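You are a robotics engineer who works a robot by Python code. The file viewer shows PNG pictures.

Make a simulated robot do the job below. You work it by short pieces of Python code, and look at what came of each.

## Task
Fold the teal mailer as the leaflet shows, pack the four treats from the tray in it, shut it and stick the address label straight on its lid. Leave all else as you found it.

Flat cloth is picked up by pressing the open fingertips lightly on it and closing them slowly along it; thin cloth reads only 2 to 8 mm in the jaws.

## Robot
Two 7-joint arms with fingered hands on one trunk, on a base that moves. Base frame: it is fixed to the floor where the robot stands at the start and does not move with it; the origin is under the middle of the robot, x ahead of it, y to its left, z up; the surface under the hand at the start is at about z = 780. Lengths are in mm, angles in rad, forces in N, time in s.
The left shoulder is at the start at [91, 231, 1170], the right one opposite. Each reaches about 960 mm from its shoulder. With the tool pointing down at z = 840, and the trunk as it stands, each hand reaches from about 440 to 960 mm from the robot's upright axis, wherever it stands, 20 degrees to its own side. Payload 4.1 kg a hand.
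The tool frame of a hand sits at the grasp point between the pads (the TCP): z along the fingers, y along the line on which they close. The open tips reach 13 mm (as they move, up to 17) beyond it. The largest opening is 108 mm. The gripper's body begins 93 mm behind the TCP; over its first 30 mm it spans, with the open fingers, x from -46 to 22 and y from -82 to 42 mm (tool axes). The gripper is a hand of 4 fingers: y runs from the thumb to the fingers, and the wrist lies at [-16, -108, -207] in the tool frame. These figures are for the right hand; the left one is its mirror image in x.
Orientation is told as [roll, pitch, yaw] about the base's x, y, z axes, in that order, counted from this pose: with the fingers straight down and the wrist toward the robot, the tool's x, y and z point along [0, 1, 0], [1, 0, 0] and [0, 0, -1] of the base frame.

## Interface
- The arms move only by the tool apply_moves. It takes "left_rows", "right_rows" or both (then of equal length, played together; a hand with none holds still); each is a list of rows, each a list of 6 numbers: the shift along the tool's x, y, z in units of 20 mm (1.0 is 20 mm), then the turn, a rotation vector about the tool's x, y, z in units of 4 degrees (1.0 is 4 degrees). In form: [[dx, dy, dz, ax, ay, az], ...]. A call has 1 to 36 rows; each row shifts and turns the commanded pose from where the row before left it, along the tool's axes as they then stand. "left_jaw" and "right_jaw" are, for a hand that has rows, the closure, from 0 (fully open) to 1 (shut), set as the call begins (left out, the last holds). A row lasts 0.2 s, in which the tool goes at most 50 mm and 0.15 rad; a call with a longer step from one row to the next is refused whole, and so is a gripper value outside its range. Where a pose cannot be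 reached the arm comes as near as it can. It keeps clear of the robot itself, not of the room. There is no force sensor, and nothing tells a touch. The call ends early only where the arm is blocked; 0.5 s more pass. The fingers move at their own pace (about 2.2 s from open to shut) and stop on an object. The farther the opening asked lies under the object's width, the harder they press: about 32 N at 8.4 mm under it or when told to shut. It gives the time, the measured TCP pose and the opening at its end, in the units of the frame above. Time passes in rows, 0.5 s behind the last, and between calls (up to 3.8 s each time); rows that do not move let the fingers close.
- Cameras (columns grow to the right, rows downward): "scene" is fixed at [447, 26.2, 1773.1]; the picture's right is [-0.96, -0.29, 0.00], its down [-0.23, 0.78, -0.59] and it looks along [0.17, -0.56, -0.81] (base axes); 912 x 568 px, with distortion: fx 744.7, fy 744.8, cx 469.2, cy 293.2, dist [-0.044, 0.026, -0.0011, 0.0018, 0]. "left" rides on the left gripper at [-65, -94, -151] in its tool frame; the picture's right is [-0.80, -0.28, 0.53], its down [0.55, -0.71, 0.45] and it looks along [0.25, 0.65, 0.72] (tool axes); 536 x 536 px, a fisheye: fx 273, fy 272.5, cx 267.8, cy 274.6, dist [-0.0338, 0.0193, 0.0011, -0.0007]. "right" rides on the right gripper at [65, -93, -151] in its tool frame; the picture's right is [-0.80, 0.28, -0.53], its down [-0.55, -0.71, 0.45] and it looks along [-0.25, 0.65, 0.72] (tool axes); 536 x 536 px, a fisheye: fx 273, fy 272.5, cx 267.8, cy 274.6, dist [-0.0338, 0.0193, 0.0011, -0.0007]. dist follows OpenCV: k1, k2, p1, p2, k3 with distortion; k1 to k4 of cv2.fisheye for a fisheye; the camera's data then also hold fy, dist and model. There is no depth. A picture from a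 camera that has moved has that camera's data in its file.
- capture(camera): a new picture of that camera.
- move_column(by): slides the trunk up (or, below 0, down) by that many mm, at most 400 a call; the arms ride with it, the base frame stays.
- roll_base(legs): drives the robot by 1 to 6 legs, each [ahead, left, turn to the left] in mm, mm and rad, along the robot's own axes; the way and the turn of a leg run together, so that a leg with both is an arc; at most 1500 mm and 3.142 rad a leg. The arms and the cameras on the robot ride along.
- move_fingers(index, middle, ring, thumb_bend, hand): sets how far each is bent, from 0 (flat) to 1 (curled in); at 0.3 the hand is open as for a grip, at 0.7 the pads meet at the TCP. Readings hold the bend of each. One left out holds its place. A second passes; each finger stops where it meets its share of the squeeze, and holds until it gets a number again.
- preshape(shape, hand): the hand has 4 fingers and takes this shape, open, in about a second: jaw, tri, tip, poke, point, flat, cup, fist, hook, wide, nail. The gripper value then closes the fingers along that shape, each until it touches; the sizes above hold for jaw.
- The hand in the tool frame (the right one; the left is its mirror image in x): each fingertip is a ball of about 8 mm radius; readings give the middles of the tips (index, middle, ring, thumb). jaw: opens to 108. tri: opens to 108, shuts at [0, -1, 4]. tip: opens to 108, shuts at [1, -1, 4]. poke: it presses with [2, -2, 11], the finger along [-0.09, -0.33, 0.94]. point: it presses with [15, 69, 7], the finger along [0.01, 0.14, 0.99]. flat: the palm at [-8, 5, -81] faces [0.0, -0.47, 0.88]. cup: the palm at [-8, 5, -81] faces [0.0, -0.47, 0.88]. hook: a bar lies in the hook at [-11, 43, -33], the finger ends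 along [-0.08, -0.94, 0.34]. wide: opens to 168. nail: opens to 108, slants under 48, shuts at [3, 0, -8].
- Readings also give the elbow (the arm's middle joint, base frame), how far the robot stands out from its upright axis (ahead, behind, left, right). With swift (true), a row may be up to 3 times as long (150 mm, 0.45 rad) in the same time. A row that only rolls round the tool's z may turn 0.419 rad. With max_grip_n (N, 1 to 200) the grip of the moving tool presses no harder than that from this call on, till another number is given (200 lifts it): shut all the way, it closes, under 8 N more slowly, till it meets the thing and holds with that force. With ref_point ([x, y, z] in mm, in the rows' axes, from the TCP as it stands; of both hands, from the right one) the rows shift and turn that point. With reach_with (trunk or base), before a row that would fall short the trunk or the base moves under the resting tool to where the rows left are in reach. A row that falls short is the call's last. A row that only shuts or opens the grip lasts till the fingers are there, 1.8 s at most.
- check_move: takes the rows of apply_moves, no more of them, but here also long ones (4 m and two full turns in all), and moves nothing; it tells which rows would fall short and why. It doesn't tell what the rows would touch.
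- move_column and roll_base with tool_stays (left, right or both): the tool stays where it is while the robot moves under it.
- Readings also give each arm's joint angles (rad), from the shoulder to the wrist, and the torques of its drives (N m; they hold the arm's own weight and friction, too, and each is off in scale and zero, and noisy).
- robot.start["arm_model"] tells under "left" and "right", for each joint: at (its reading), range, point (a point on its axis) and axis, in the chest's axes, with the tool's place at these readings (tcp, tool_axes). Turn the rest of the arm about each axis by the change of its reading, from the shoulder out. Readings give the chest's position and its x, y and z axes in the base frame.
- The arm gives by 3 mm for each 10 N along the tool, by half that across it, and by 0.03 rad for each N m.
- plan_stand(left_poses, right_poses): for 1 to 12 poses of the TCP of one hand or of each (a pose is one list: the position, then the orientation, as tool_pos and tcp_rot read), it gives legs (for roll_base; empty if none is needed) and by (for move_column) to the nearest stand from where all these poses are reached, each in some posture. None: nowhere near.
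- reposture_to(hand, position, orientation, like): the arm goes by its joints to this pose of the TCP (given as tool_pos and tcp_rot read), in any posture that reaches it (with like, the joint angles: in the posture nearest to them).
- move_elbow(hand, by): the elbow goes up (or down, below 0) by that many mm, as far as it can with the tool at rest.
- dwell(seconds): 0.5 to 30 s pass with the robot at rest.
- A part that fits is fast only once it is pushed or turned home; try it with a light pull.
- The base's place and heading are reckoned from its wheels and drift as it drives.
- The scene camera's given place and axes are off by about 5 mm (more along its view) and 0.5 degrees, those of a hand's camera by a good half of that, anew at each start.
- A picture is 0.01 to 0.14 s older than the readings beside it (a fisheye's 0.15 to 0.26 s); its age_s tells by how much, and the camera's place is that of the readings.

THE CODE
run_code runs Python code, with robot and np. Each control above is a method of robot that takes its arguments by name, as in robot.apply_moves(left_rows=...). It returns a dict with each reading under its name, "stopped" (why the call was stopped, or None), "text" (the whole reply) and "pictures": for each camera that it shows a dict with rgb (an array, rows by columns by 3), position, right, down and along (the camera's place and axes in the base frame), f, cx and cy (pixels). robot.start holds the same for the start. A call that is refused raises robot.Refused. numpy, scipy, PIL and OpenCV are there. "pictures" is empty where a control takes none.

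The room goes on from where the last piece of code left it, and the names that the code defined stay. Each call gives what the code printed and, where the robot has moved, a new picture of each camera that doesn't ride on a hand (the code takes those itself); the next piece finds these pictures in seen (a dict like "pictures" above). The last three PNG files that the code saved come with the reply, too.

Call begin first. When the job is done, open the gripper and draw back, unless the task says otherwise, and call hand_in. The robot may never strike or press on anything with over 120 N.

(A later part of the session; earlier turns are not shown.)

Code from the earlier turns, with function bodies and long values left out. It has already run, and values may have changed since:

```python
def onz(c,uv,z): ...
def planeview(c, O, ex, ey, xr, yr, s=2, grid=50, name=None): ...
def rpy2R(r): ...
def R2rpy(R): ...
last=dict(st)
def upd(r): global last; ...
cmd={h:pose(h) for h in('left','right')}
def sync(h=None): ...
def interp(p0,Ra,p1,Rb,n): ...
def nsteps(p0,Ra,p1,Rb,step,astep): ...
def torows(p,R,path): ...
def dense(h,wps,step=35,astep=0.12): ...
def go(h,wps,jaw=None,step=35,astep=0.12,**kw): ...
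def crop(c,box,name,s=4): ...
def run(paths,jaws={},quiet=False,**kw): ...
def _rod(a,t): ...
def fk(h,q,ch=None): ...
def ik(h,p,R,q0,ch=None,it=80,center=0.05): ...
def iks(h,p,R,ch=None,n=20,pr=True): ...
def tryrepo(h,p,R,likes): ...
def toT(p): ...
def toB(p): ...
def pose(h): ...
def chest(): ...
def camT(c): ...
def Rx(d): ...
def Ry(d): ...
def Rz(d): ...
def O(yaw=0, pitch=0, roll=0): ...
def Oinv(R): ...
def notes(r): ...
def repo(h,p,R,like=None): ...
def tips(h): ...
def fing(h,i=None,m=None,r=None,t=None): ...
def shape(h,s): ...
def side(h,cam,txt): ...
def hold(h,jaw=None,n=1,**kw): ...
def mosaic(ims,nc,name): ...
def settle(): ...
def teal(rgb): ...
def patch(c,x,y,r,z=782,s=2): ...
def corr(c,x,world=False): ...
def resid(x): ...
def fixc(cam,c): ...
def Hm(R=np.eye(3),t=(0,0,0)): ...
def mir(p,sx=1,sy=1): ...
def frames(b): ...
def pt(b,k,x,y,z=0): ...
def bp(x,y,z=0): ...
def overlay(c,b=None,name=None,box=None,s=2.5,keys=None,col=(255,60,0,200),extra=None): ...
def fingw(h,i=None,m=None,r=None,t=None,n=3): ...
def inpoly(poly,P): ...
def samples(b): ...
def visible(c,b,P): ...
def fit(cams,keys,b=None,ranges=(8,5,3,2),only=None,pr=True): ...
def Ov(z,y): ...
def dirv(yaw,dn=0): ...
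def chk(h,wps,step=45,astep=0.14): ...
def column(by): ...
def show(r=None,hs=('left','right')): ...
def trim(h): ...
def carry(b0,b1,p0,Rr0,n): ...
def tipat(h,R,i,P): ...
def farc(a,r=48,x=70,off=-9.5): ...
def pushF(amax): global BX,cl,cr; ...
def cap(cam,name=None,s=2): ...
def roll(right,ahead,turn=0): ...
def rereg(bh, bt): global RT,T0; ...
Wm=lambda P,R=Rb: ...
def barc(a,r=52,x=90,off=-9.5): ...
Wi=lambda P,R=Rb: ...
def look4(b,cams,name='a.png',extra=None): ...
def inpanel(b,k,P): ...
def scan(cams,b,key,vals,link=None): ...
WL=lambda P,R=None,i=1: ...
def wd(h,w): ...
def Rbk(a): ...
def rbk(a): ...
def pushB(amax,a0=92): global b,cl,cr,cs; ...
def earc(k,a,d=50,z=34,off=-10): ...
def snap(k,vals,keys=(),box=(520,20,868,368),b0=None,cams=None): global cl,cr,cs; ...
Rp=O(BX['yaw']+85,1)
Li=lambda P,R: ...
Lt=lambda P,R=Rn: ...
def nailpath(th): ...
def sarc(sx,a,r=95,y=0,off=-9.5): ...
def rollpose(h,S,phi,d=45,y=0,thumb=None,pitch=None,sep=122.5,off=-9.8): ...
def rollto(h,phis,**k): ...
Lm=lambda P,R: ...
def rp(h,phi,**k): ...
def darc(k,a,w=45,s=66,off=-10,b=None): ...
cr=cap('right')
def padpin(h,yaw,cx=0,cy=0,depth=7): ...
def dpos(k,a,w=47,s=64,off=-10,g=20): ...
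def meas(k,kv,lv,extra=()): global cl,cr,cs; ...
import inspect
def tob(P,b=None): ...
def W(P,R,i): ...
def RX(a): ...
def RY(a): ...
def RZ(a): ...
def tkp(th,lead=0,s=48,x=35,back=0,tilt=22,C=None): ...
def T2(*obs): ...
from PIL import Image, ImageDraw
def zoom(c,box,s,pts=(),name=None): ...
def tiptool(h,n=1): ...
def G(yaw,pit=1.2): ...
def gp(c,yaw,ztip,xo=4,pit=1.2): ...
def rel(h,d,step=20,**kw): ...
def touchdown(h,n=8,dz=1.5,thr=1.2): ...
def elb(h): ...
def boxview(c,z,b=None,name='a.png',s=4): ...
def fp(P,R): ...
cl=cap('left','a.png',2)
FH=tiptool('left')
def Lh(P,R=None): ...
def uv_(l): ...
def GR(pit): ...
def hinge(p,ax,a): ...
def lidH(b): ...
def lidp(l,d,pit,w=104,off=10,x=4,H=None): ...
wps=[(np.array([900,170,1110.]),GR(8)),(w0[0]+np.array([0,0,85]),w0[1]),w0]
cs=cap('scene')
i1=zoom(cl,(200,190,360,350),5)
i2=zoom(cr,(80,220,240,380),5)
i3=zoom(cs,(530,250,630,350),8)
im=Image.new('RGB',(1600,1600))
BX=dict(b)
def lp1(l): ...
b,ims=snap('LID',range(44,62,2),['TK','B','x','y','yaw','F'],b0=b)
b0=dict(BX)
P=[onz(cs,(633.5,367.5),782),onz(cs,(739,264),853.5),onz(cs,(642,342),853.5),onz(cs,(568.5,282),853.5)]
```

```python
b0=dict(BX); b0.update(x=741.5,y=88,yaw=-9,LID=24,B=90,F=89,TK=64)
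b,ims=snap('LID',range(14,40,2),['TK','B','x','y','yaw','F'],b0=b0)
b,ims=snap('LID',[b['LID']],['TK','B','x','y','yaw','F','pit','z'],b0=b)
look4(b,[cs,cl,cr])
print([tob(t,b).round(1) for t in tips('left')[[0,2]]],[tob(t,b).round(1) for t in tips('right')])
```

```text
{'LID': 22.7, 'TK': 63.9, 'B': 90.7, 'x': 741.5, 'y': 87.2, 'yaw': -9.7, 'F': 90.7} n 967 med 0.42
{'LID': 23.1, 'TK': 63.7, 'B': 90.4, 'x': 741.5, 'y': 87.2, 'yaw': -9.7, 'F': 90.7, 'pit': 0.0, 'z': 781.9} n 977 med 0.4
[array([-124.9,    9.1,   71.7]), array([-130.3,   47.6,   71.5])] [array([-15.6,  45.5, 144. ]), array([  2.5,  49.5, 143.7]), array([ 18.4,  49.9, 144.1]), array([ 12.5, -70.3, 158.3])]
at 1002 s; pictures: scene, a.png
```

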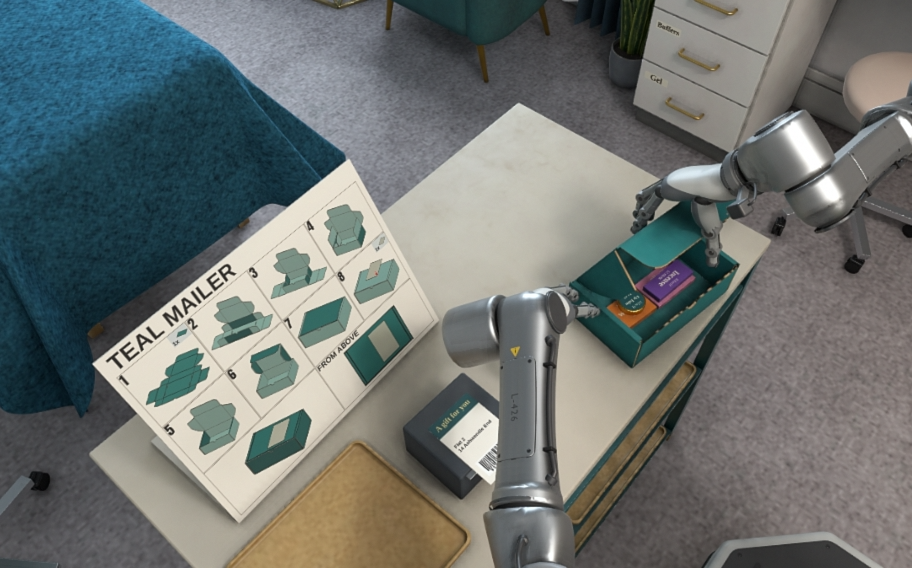

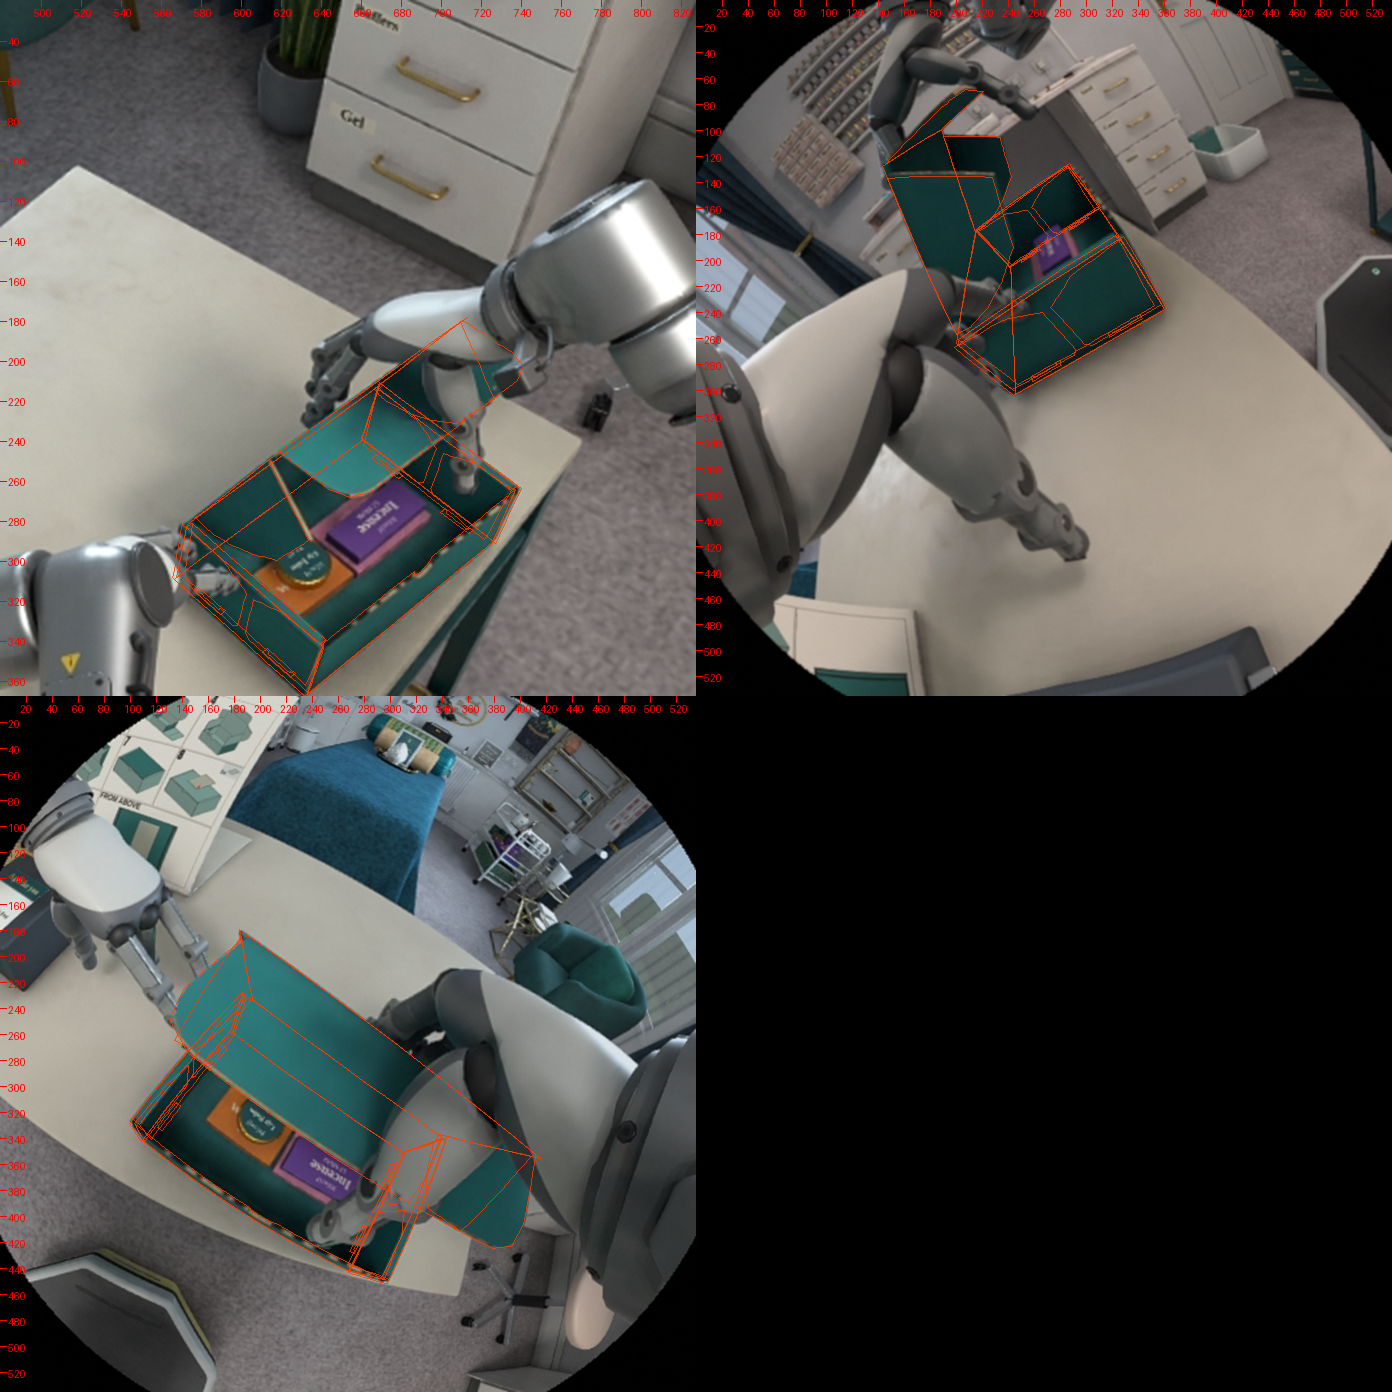

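```python
BX=dict(b); yb=BX['yaw']
go('right',[lidp(20,90,-5),lidp(14,108,-2),lidp(6,120,0),lidp(-3,124,3,off=16)],step=8)
p,R=cmd['left']
go('left',[(p+np.array([-25,0,10]),R),(p+np.array([-20,-40,70]),R),(np.array([540,-10,920.]),O(-50,10))],step=25)
b0=dict(BX); b0['LID']=5
b,ims=snap('LID',range(-4,20,2),['TK','B','x','y','yaw','F'],b0=b0)
look4(b,[cs,cl,cr])
```

```text
right: pos [750.4 117.1 977.3] err [-0.3 -1.3 -0.5] [ 0.1  0.3 -0.3] w 105.7 q [ 0.98  0.87 -0.99  2.25  0.62 -1.68  1.58]
left: pos [542.9 -11.8 920.8] err [ 2.9 -1.8  0.8] [ 0.4 -0.1  0. ] w 130.8 q [ 0.64  0.88 -0.89  2.48  0.62 -1.18  0.65]
{'LID': -7.8, 'TK': 60.1, 'B': 101.9, 'x': 745.9, 'y': 89.2, 'yaw': -10.7, 'F': 91.2} n 801 med 0.48
at 1011 s; pictures: scene, a.png
```

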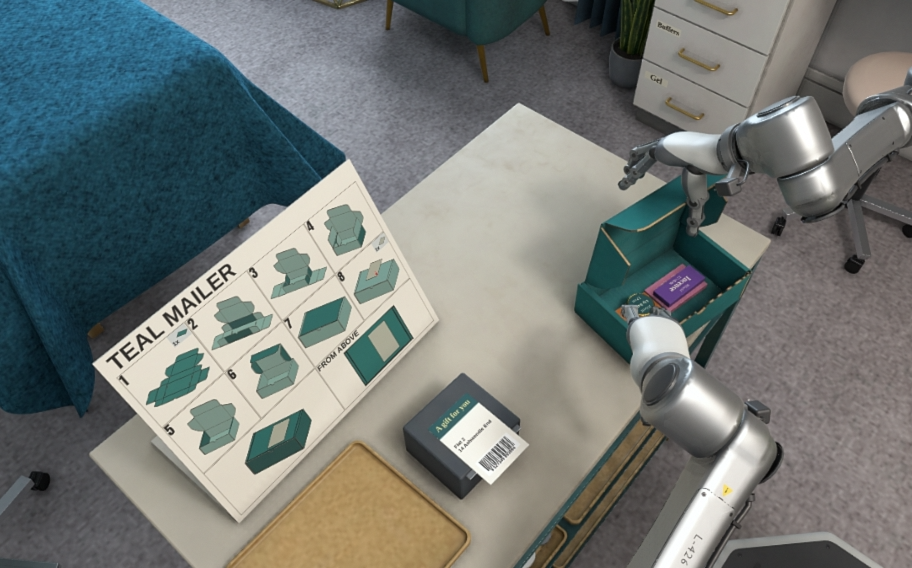

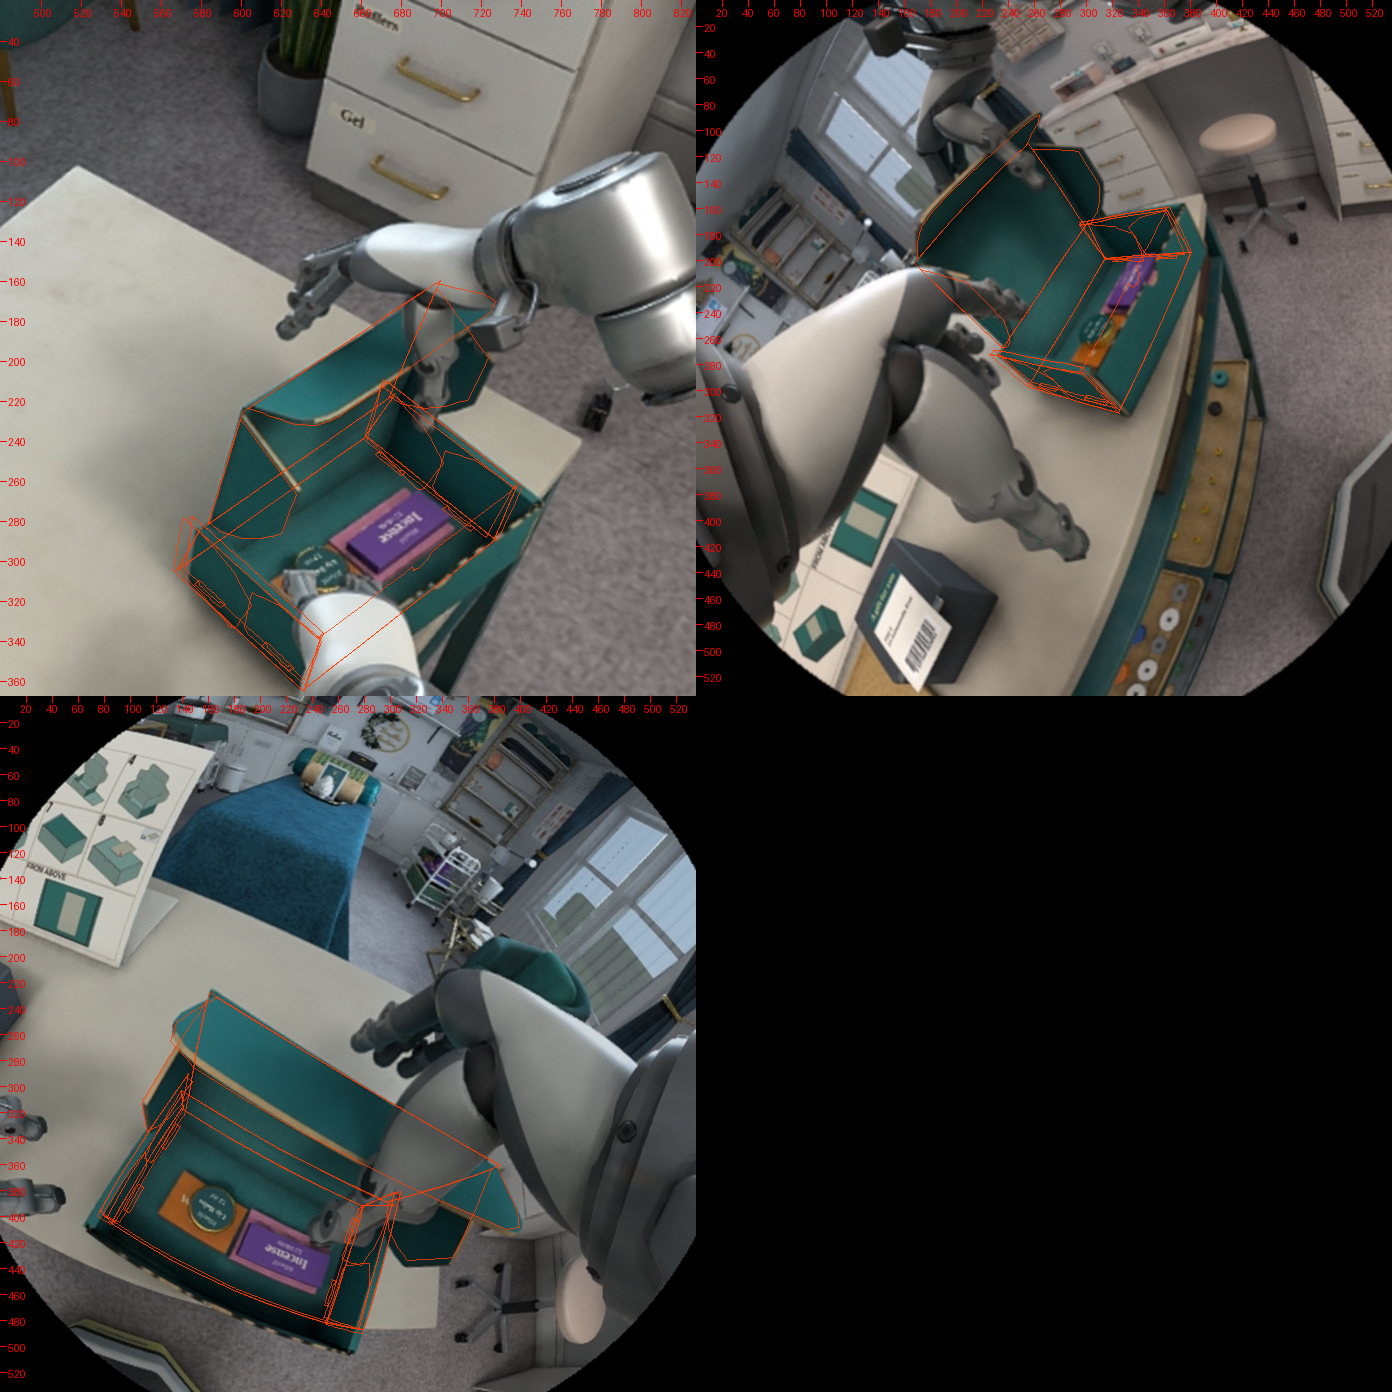

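```python
b0=dict(BX); b0.update(x=746,y=73,yaw=-11,LID=4,B=90,F=90,TK=64)
b,ims=snap('LID',range(-4,14,2),['TK','x','y','yaw'],b0=b0)
b,ims=snap('LID',[b['LID']],['TK','B','x','y','yaw','F'],b0=b)
look4(b,[cs,cl,cr]); print([tob(t,b).round(1) for t in tips('right')])
```

```text
{'LID': 2.5, 'TK': 62.2, 'x': 742.3, 'y': 69.9, 'yaw': -12.2} n 1345 med 0.53
{'LID': 4.7, 'TK': 61.4, 'B': 88.4, 'x': 742.2, 'y': 69.4, 'yaw': -12.3, 'F': 92.1} n 1396 med 0.55
[array([-13.5, 108.7, 196.3]), array([  5.9, 112.5, 195.6]), array([ 21.8, 111.7, 195.7]), array([  7.2,  -7.7, 190. ])]
at 1012 s; pictures: scene, a.png
```

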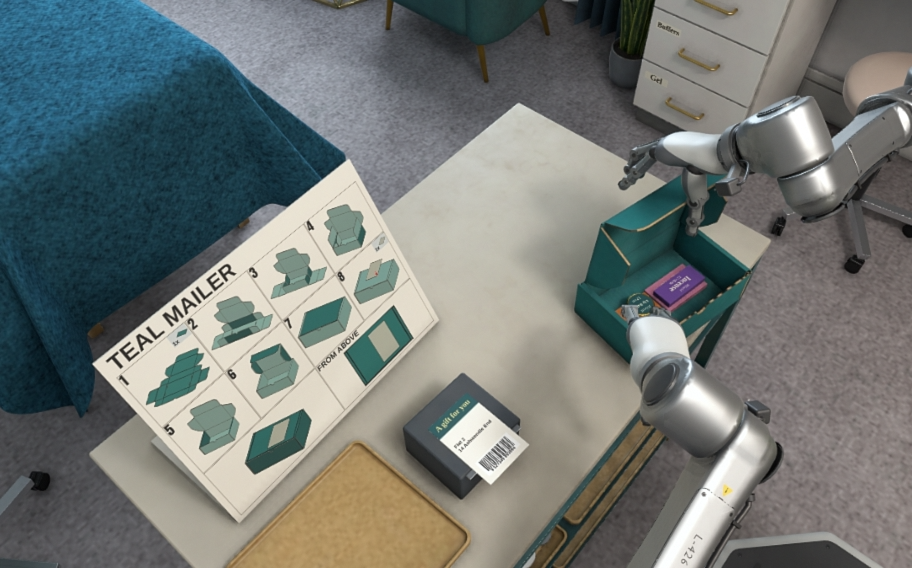

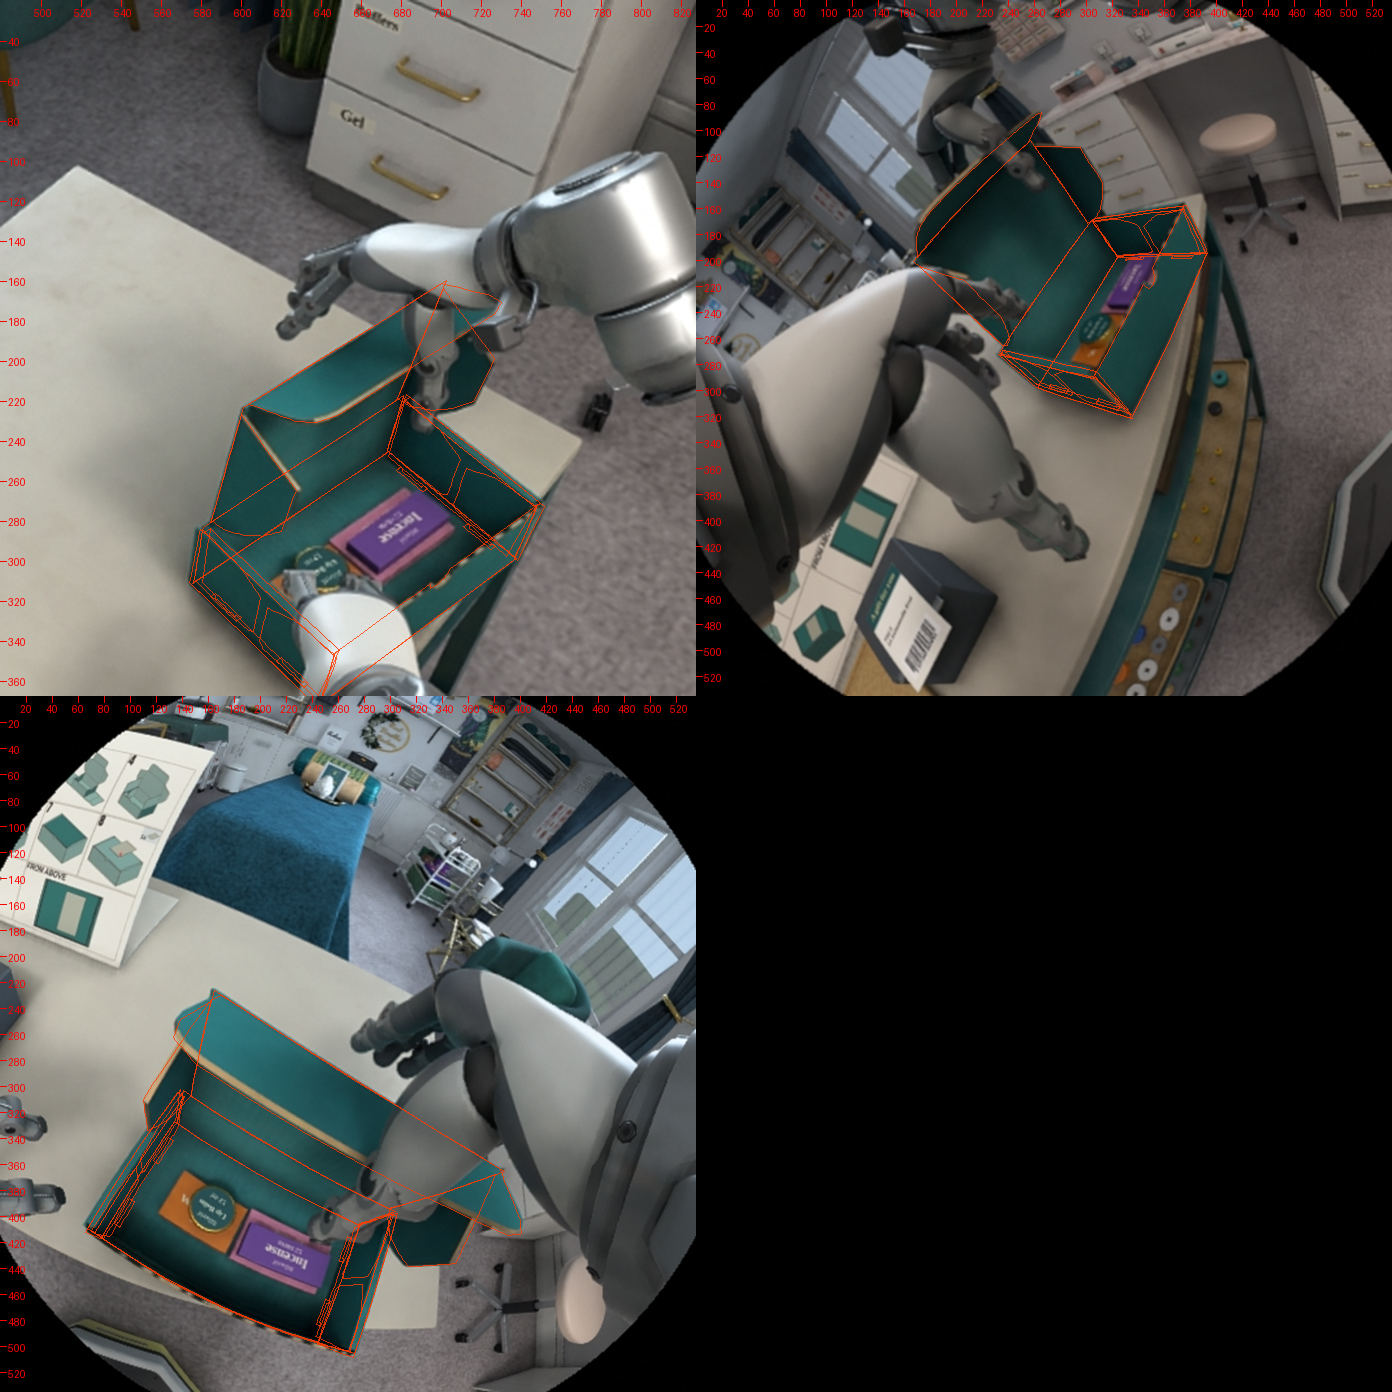

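```python
BX=dict(b); yb=BX['yaw']
rel('right',RZ(yb)@np.array([0,-14,3]),step=7); rel('right',(0,0,90),step=20)
go('right',[(np.array([800,150,1090.]),O(0,5))])
go('left',[(np.array([540,-70,900.]),O(-35,10))])
shape('left','flat'); fingw('left',None,1.0,None,None,n=3)
FH=tiptool('left'); print(FH.round(1))
Rp=O(yb,8)
wps=[(np.array([640,-150,860.]),O(-20,8)),Lh(bp(5,-115,40),Rp)]
for w in wps: print(w[0].round(),wd('left',w))
r_=chk('left',wps)
```

```text
right: pos [747.9 103.  980.5] err [ 0.1 -1.8 -0.3] [ 0.3  0.3 -0.2] w 105.5 q [ 0.98  0.87 -0.98  2.29  0.63 -1.72  1.6 ]
right: pos [ 747.2  103.7 1070.8] err [-0.5 -1.1  0. ] [ 0.1  0.4 -0.2] w 105.6 q [ 1.18  0.94 -0.91  2.31  0.89 -1.78  1.63]
right: pos [ 800.   149.8 1088.5] err [ 0.  -0.2 -1.5] [ 0.1 -0.1 -0.2] w 105.6 q [ 1.18  1.05 -0.88  2.18  0.92 -1.59  1.28]
NOTE ['left hand out of reach, approached as far as the arm can: row 3 (row 3: joint 3, 4 at its end (1 is at the shoulder); short by 6.0 mm and 0.017 rad)']
left: pos [541.8 -64.8 900.5] err [1.8 5.2 0.5] [ 0.6 -0.3 -1. ] w 130.9 q [ 1.87  0.83 -2.56  2.52 -0.3  -1.03  2.36]
Traceback (most recent call last):
  File "code158", line 4, in <module>
    go('left',[(np.array([540,-70,900.]),O(-35,10))])
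    ~~^^^^^^^^^^^^^^^^^^^^^^^^^^^^^^^^^^^^^^^^^^^^^^^
  File "code3", line 52, in go
    return run({h:dense(h,wps,step,astep)},{h:jaw},**kw)
  File "code6", line 24, in run
    show(r,list(paths)); [sync(h) for h in paths]; raise RuntimeError('short/stopped')
                                                   ^^^^^^^^^^^^^^^^^^^^^^^^^^^^^^^^^^^
RuntimeError: short/stopped
at 1018 s; pictures: scene
```

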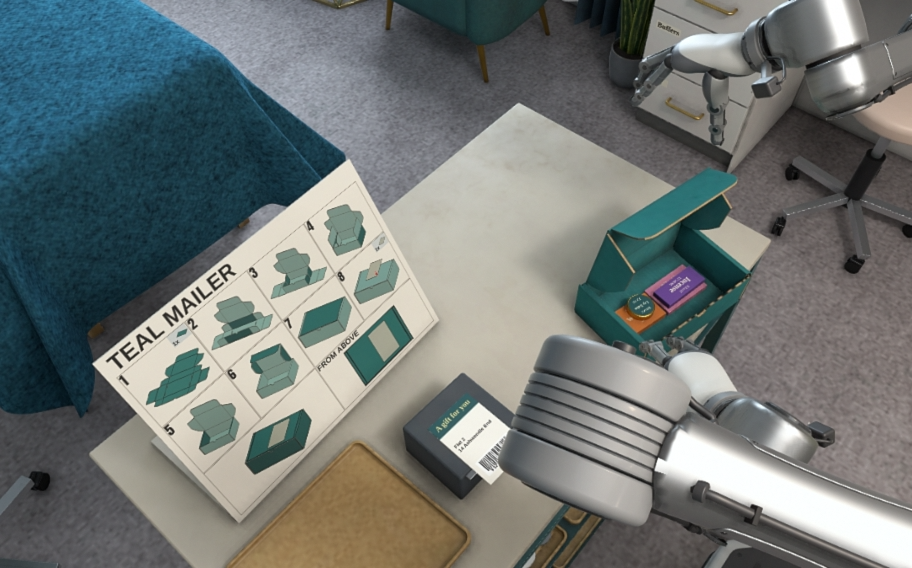

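```python
column(110); show(); print(chest()[0], last['trunk travel left (down, up)'])
shape('left','flat'); fingw('left',None,1.0,None,None,n=3)
FH=tiptool('left'); print(FH.round(1))
Rp=O(yb,8)
p,R=cmd['left']
wps=[(np.array([560,-75,900.]),O(-35,8)),(np.array([640,-150,850.]),O(-22,8)),Lh(bp(5,-115,40),Rp)]
for w in wps: print(w[0].round(),wd('left',w),(w[0]+w[1]@FH[2]).round(),(w[0]+w[1]@FH[0]).round())
r_=chk('left',wps); iks('left',*wps[-1],n=8)
```

```text
left: pos [ 542.5  -66.2 1009.9] err [ 0.7 -1.3 -0.6] [-0.2  0.3 -0.1] w 130.9 q [ 1.87  0.82 -2.56  2.52 -0.3  -1.03  2.35]
right: pos [ 802.   150.7 1196.9] err [ 2.   0.7 -3.1] [ 0.1 -0.  -0.2] w 105.6 q [ 1.18  1.05 -0.88  2.19  0.92 -1.59  1.29]
left: pos [ 542.5  -66.2 1009.9] err [ 0.7 -1.3 -0.6] [-0.2  0.3 -0.1] w 130.9 q [ 1.87  0.82 -2.56  2.52 -0.3  -1.03  2.35]
right: pos [ 802.   150.7 1196.9] err [ 2.   0.7 -3.1] [ 0.1 -0.  -0.2] w 105.6 q [ 1.18  1.05 -0.88  2.19  0.92 -1.59  1.29]
[ 615.36238997 -494.10592894 1290.7       ] [-798.0, 142.0]
[0.0, 0.53, 0.0, 0.31] [[-12.0, 103.9, -25.7], [11.0, 28.6, 6.2], [36.1, 106.6, -25.8], [-13.7, 53.9, -29.8]]
[[-12.  103.9 -25.7]
 [ 11.   28.6   6.2]
 [ 36.1 106.6 -25.8]
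 [-13.7  53.9 -29.8]]
[560. -75. 900.] 336 [589.  29. 940.] [627.  -1. 940.]
[ 640. -150.  850.] 365 [645. -42. 890.] [688. -62. 890.]
[ 713. -145.  782.] 469 [699. -38. 822.] [746. -51. 822.]
9 every row is in reach
left fingertips at the last pose, as now bent (base frame): [[243.0, -677.0, 822.0], [200.0, -618.0, 779.0], [272.0, -640.0, 822.0], [201.0, -649.0, 819.0]]
left [-0.08  0.03 -1.2   1.8  -0.71 -1.28  0.98] margin 0.43 elbow [ 392. -450.  907.] wrist [ 668. -274.  972.]
left [ 1.49 -0.15 -2.1   1.82 -2.62  1.49 -0.65] margin 0.24 elbow [ 548.  -77. 1214.] wrist [ 668. -274.  972.]
at 1024 s; pictures: scene
```

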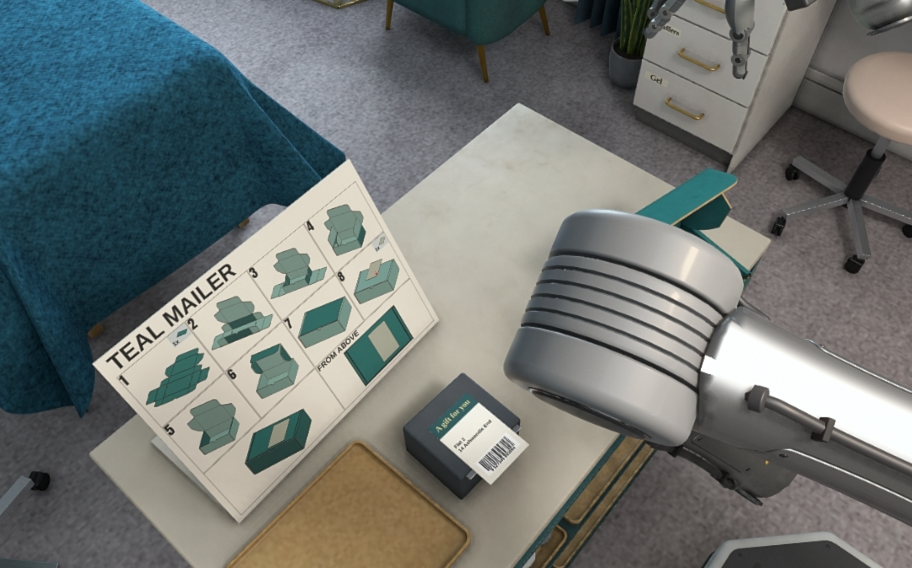

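```python
fingw('left',0,0.06,0,None,n=2)
go('left',[(np.array([500,-20,990.]),O(-30,20))])
tryrepo('left',np.array([500,-20,990.]),O(-30,20),[[0.4,0.7,-0.8,2.2,0.3,-1.0,0.8]])
FH=tiptool('left'); print(FH.round(1))
wps=[(np.array([540,-80,900.]),O(-30,15)),(np.array([640,-160,840.]),O(-22,10)),Lh(bp(5,-115,40),Rp)]
r_=chk('left',wps)
```

```text
[0.02, 0.18, 0.01, 0.31] [[-13.5, 100.7, -22.0], [11.0, 83.9, -0.2], [34.9, 102.2, -21.8], [-13.7, 53.9, -29.8]]
left: pos [500.6 -20.8 991.8] err [ 0.6 -0.8  1.8] [-0.4  0.2 -0.5] w 33.0 q [ 1.6   1.02 -2.43  2.41 -0.48 -1.07  2.26]
left: pos [499.8 -19.7 990.7] err [-0.2  0.3  0.7] [-0.2 -0.   0. ] w 32.1 q [ 0.27  0.8  -0.86  2.5   0.06 -1.17  0.81]
[[-12.1  99.7 -21.7]
 [ 11.1 105.9 -12.8]
 [ 35.  101.4 -22.3]
 [-13.7  53.9 -29.8]]
10 every row is in reach
left fingertips at the last pose, as now bent (base frame): [[245.0, -679.0, 822.0], [265.0, -664.0, 814.0], [274.0, -642.0, 822.0], [206.0, -653.0, 823.0]]
at 1032 s; pictures: scene
```

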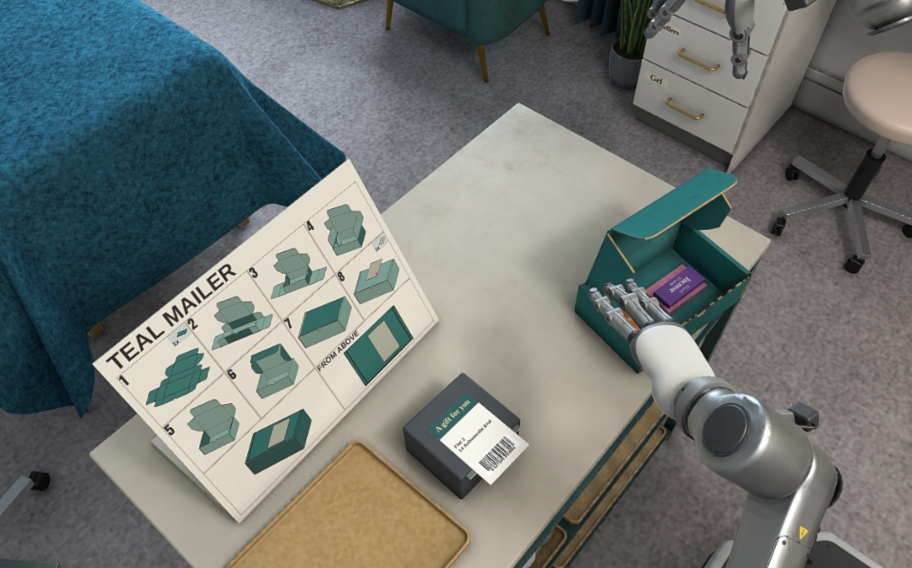

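```python
fingw('left',0,0.13,0,None,n=2)
FH=tiptool('left'); print(FH.round(1))
wps=[(np.array([540,-90,910.]),O(-30,15)),(np.array([640,-170,850.]),O(-22,10)),Lh(bp(5,-120,42),Rp),Lh(bp(5,-92,42),Rp)]
go('left',wps,step=25); trim('left')
print([tob(t).round(1) for t in tips('left')],last['left_elbow'])
b,ims=snap('LID',range(0,8,2),['TK','B','x','y','yaw','F'],b0=BX)
look4(b,[cs,cl,cr])
```

```text
[0.01, 0.13, 0.01, 0.31] [[-12.2, 101.0, -22.6], [10.7, 94.6, -5.4], [34.8, 103.1, -21.6], [-13.7, 53.9, -29.8]]
[[-12.2 101.  -22.6]
 [ 10.7  94.6  -5.4]
 [ 34.8 103.1 -21.6]
 [-13.7  53.9 -29.8]]
left: pos [ 719.2 -121.2  786.8] err [ 1.4 -1.4 -1. ] [-0.1 -0.1  0.1] w 33.2 q [ 0.04  0.06 -1.23  1.8  -0.62 -1.34  1.05]
[array([ 27.4, -92.3,  39.7]), array([  4.2, -96.1,  23.5]), array([-19.8, -87. ,  45.1]), array([  28.7, -139.8,   42.1])] [67.8, -202.9, 905.4]
{'LID': 8.0, 'TK': 60.7, 'B': 89.6, 'x': 740.5, 'y': 68.3, 'yaw': -12.6, 'F': 90.4} n 1206 med 0.42
at 1038 s; pictures: scene, a.png
```

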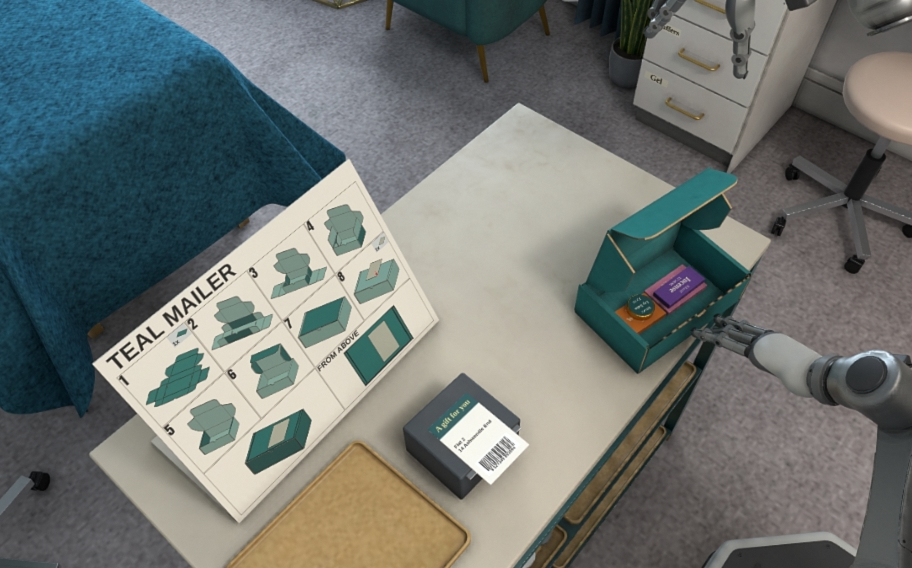

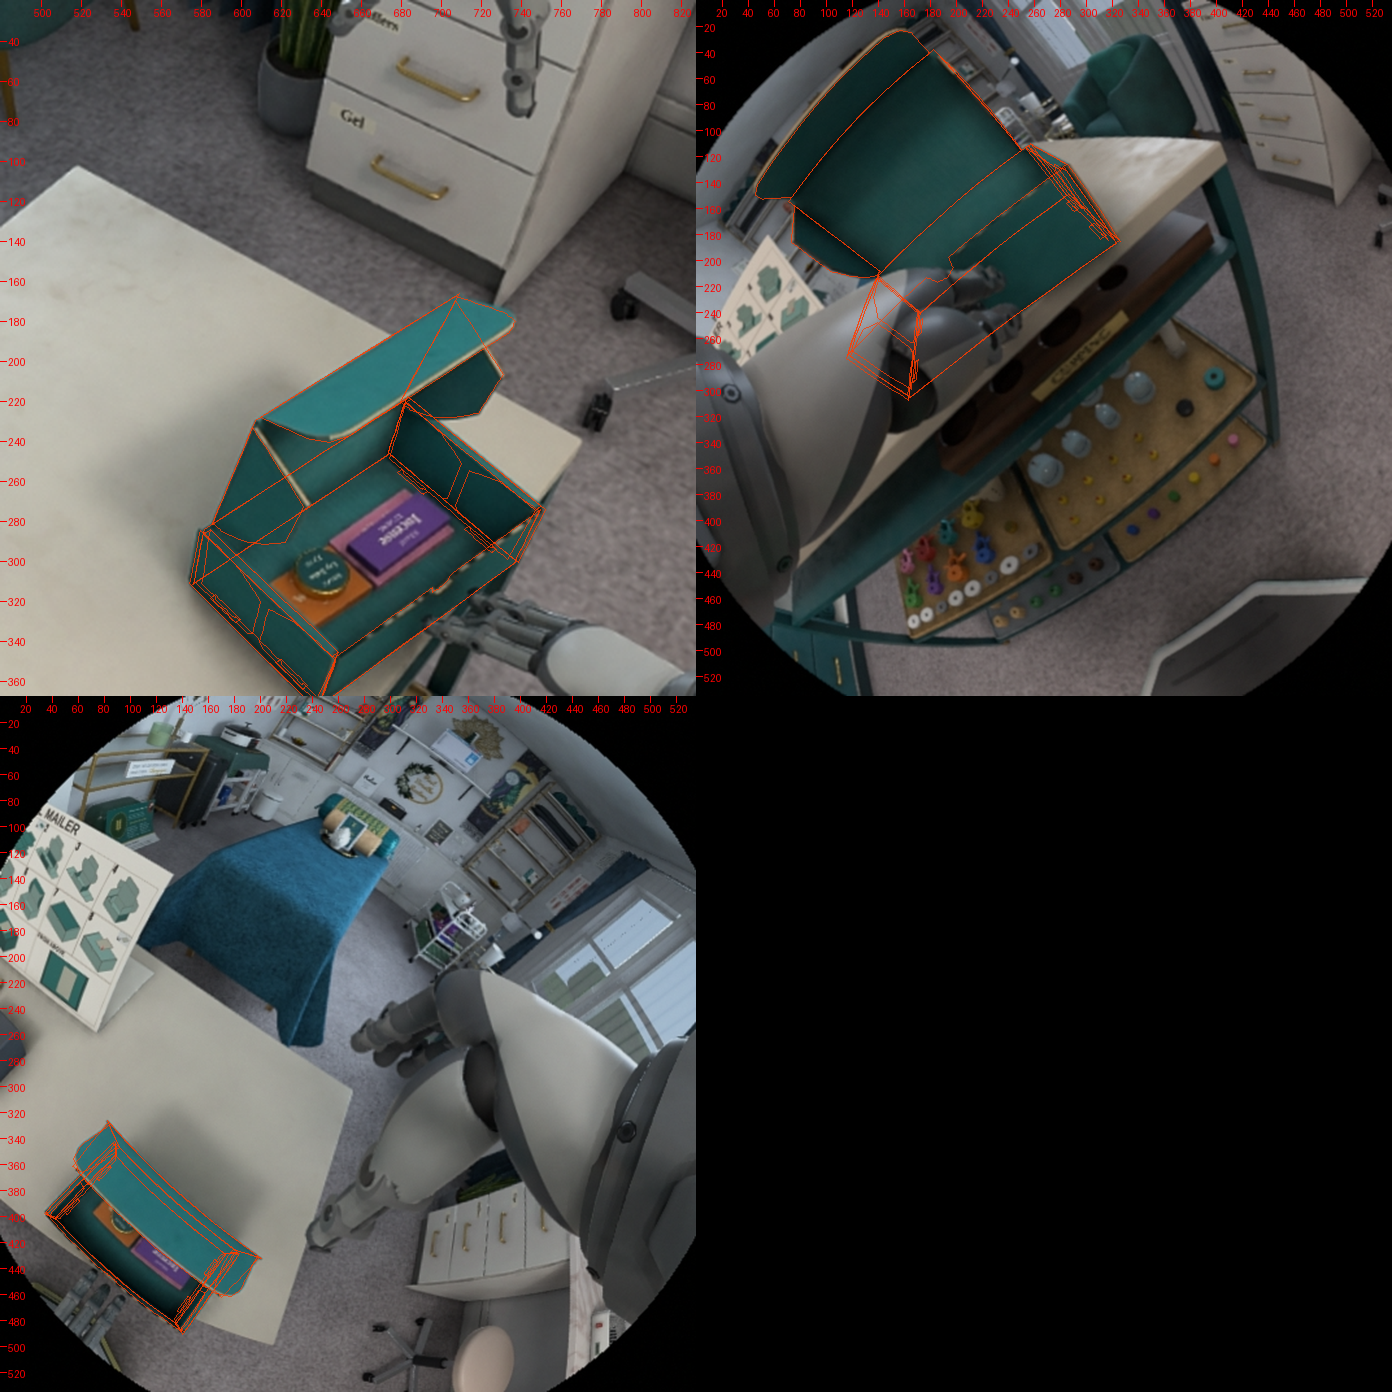

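```python
BX=dict(b); yb=BX['yaw']
P0=bp(6,-81,42)
wps=[Lh(P0,O(yb,8))]
P=P0.copy()
for i in range(1,8):
    y=yb+(-3-yb)*min(1,i/5)
    P=P+RZ(y+3)@np.array([0,10,0]); wps.append(Lh(P,O(y,8)))
go('left',wps,step=6)
cs=cap('scene')
b0=dict(BX); c=P+RZ(-5)@np.array([-6,81,0]); b0.update(x=c[0],y=c[1],yaw=-5)
b,ims=snap('yaw',range(-16,8,2),['LID','x','y'],b0=b0)
b,ims=snap('LID',[b['LID']],['TK','B','x','y','yaw','F'],b0=b)
look4(b,[cs,cl,cr]); print([tob(t,b).round(1) for t in tips('left')])
```

```text
left: pos [735.5 -39.2 790.2] err [-2.6  1.6  2.4] [ 0.3  0.2 -0.5] w 32.1 q [ 0.25 -0.02 -1.19  1.6  -0.52 -1.42  1.22]
{'yaw': -9.9, 'LID': 8.6, 'x': 737.3, 'y': 142.8} n 552 med 0.61
{'LID': 6.3, 'TK': 59.7, 'B': 92.0, 'x': 739.1, 'y': 145.8, 'yaw': -10.6, 'F': 88.5} n 672 med 0.51
[array([ 30.7, -85.6,  43.2]), array([  8.7, -91.4,  27.3]), array([-16.2, -86.4,  49.2]), array([  38.4, -131.8,   45.5])]
at 1043 s; pictures: scene, a.png
```

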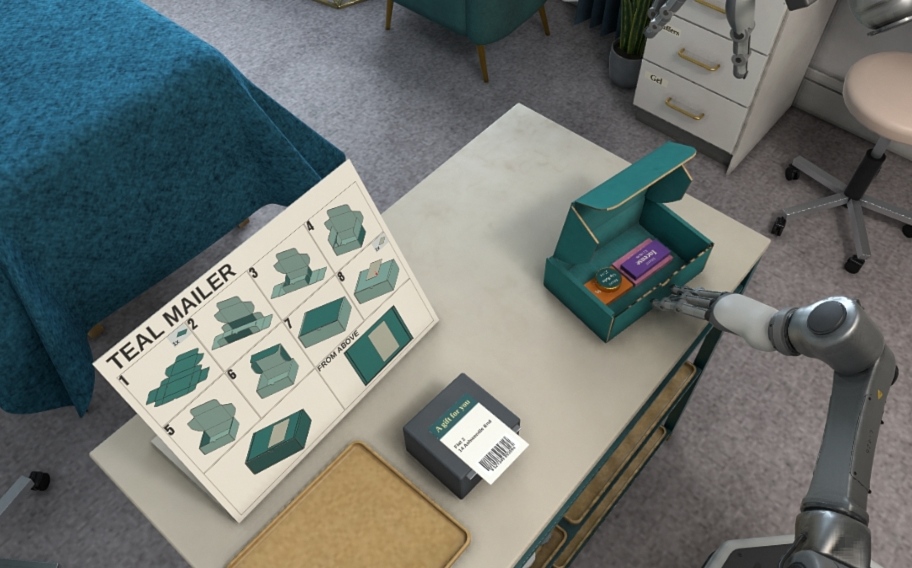

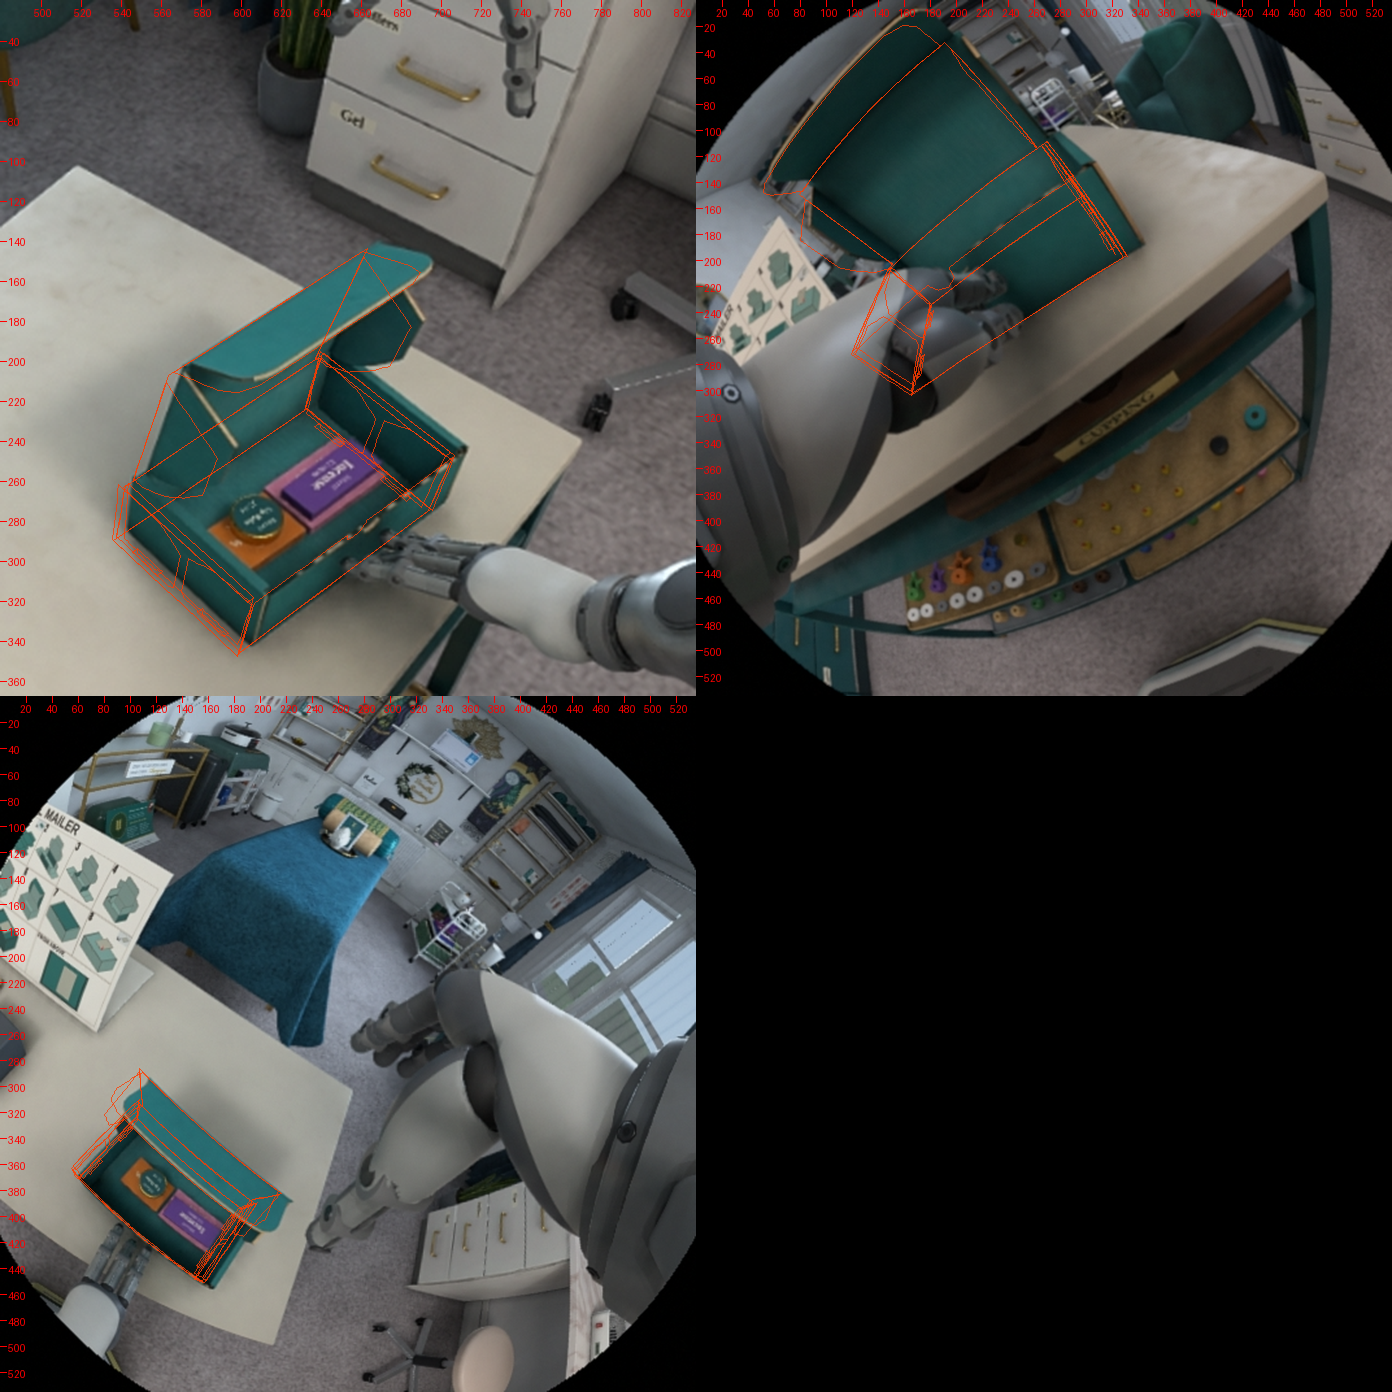

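```python
b0=dict(b); b0.update(x=b['x']+12,y=b['y']-2,LID=8,B=90,F=90,TK=62)
b,ims=snap('yaw',range(-14,-4,1),['LID','x','y'],b0=b0)
b,ims=snap('LID',[b['LID']],['TK','B','x','y','yaw','F'],b0=b)
look4(b,[cs,cl,cr]); print([tob(t,b).round(1) for t in tips('left')])
```

```text
{'yaw': -10.9, 'LID': 8.4, 'x': 753.7, 'y': 141.6} n 1254 med 0.61
{'LID': 6.9, 'TK': 59.4, 'B': 91.6, 'x': 754.0, 'y': 143.1, 'yaw': -10.9, 'F': 88.7} n 1309 med 0.52
[array([ 16.5, -85.6,  43.6]), array([ -6. , -91.5,  27.2]), array([-30.9, -86.6,  49.1]), array([  23.9, -131.8,   45.4])]
at 1044 s; pictures: scene, a.png
```

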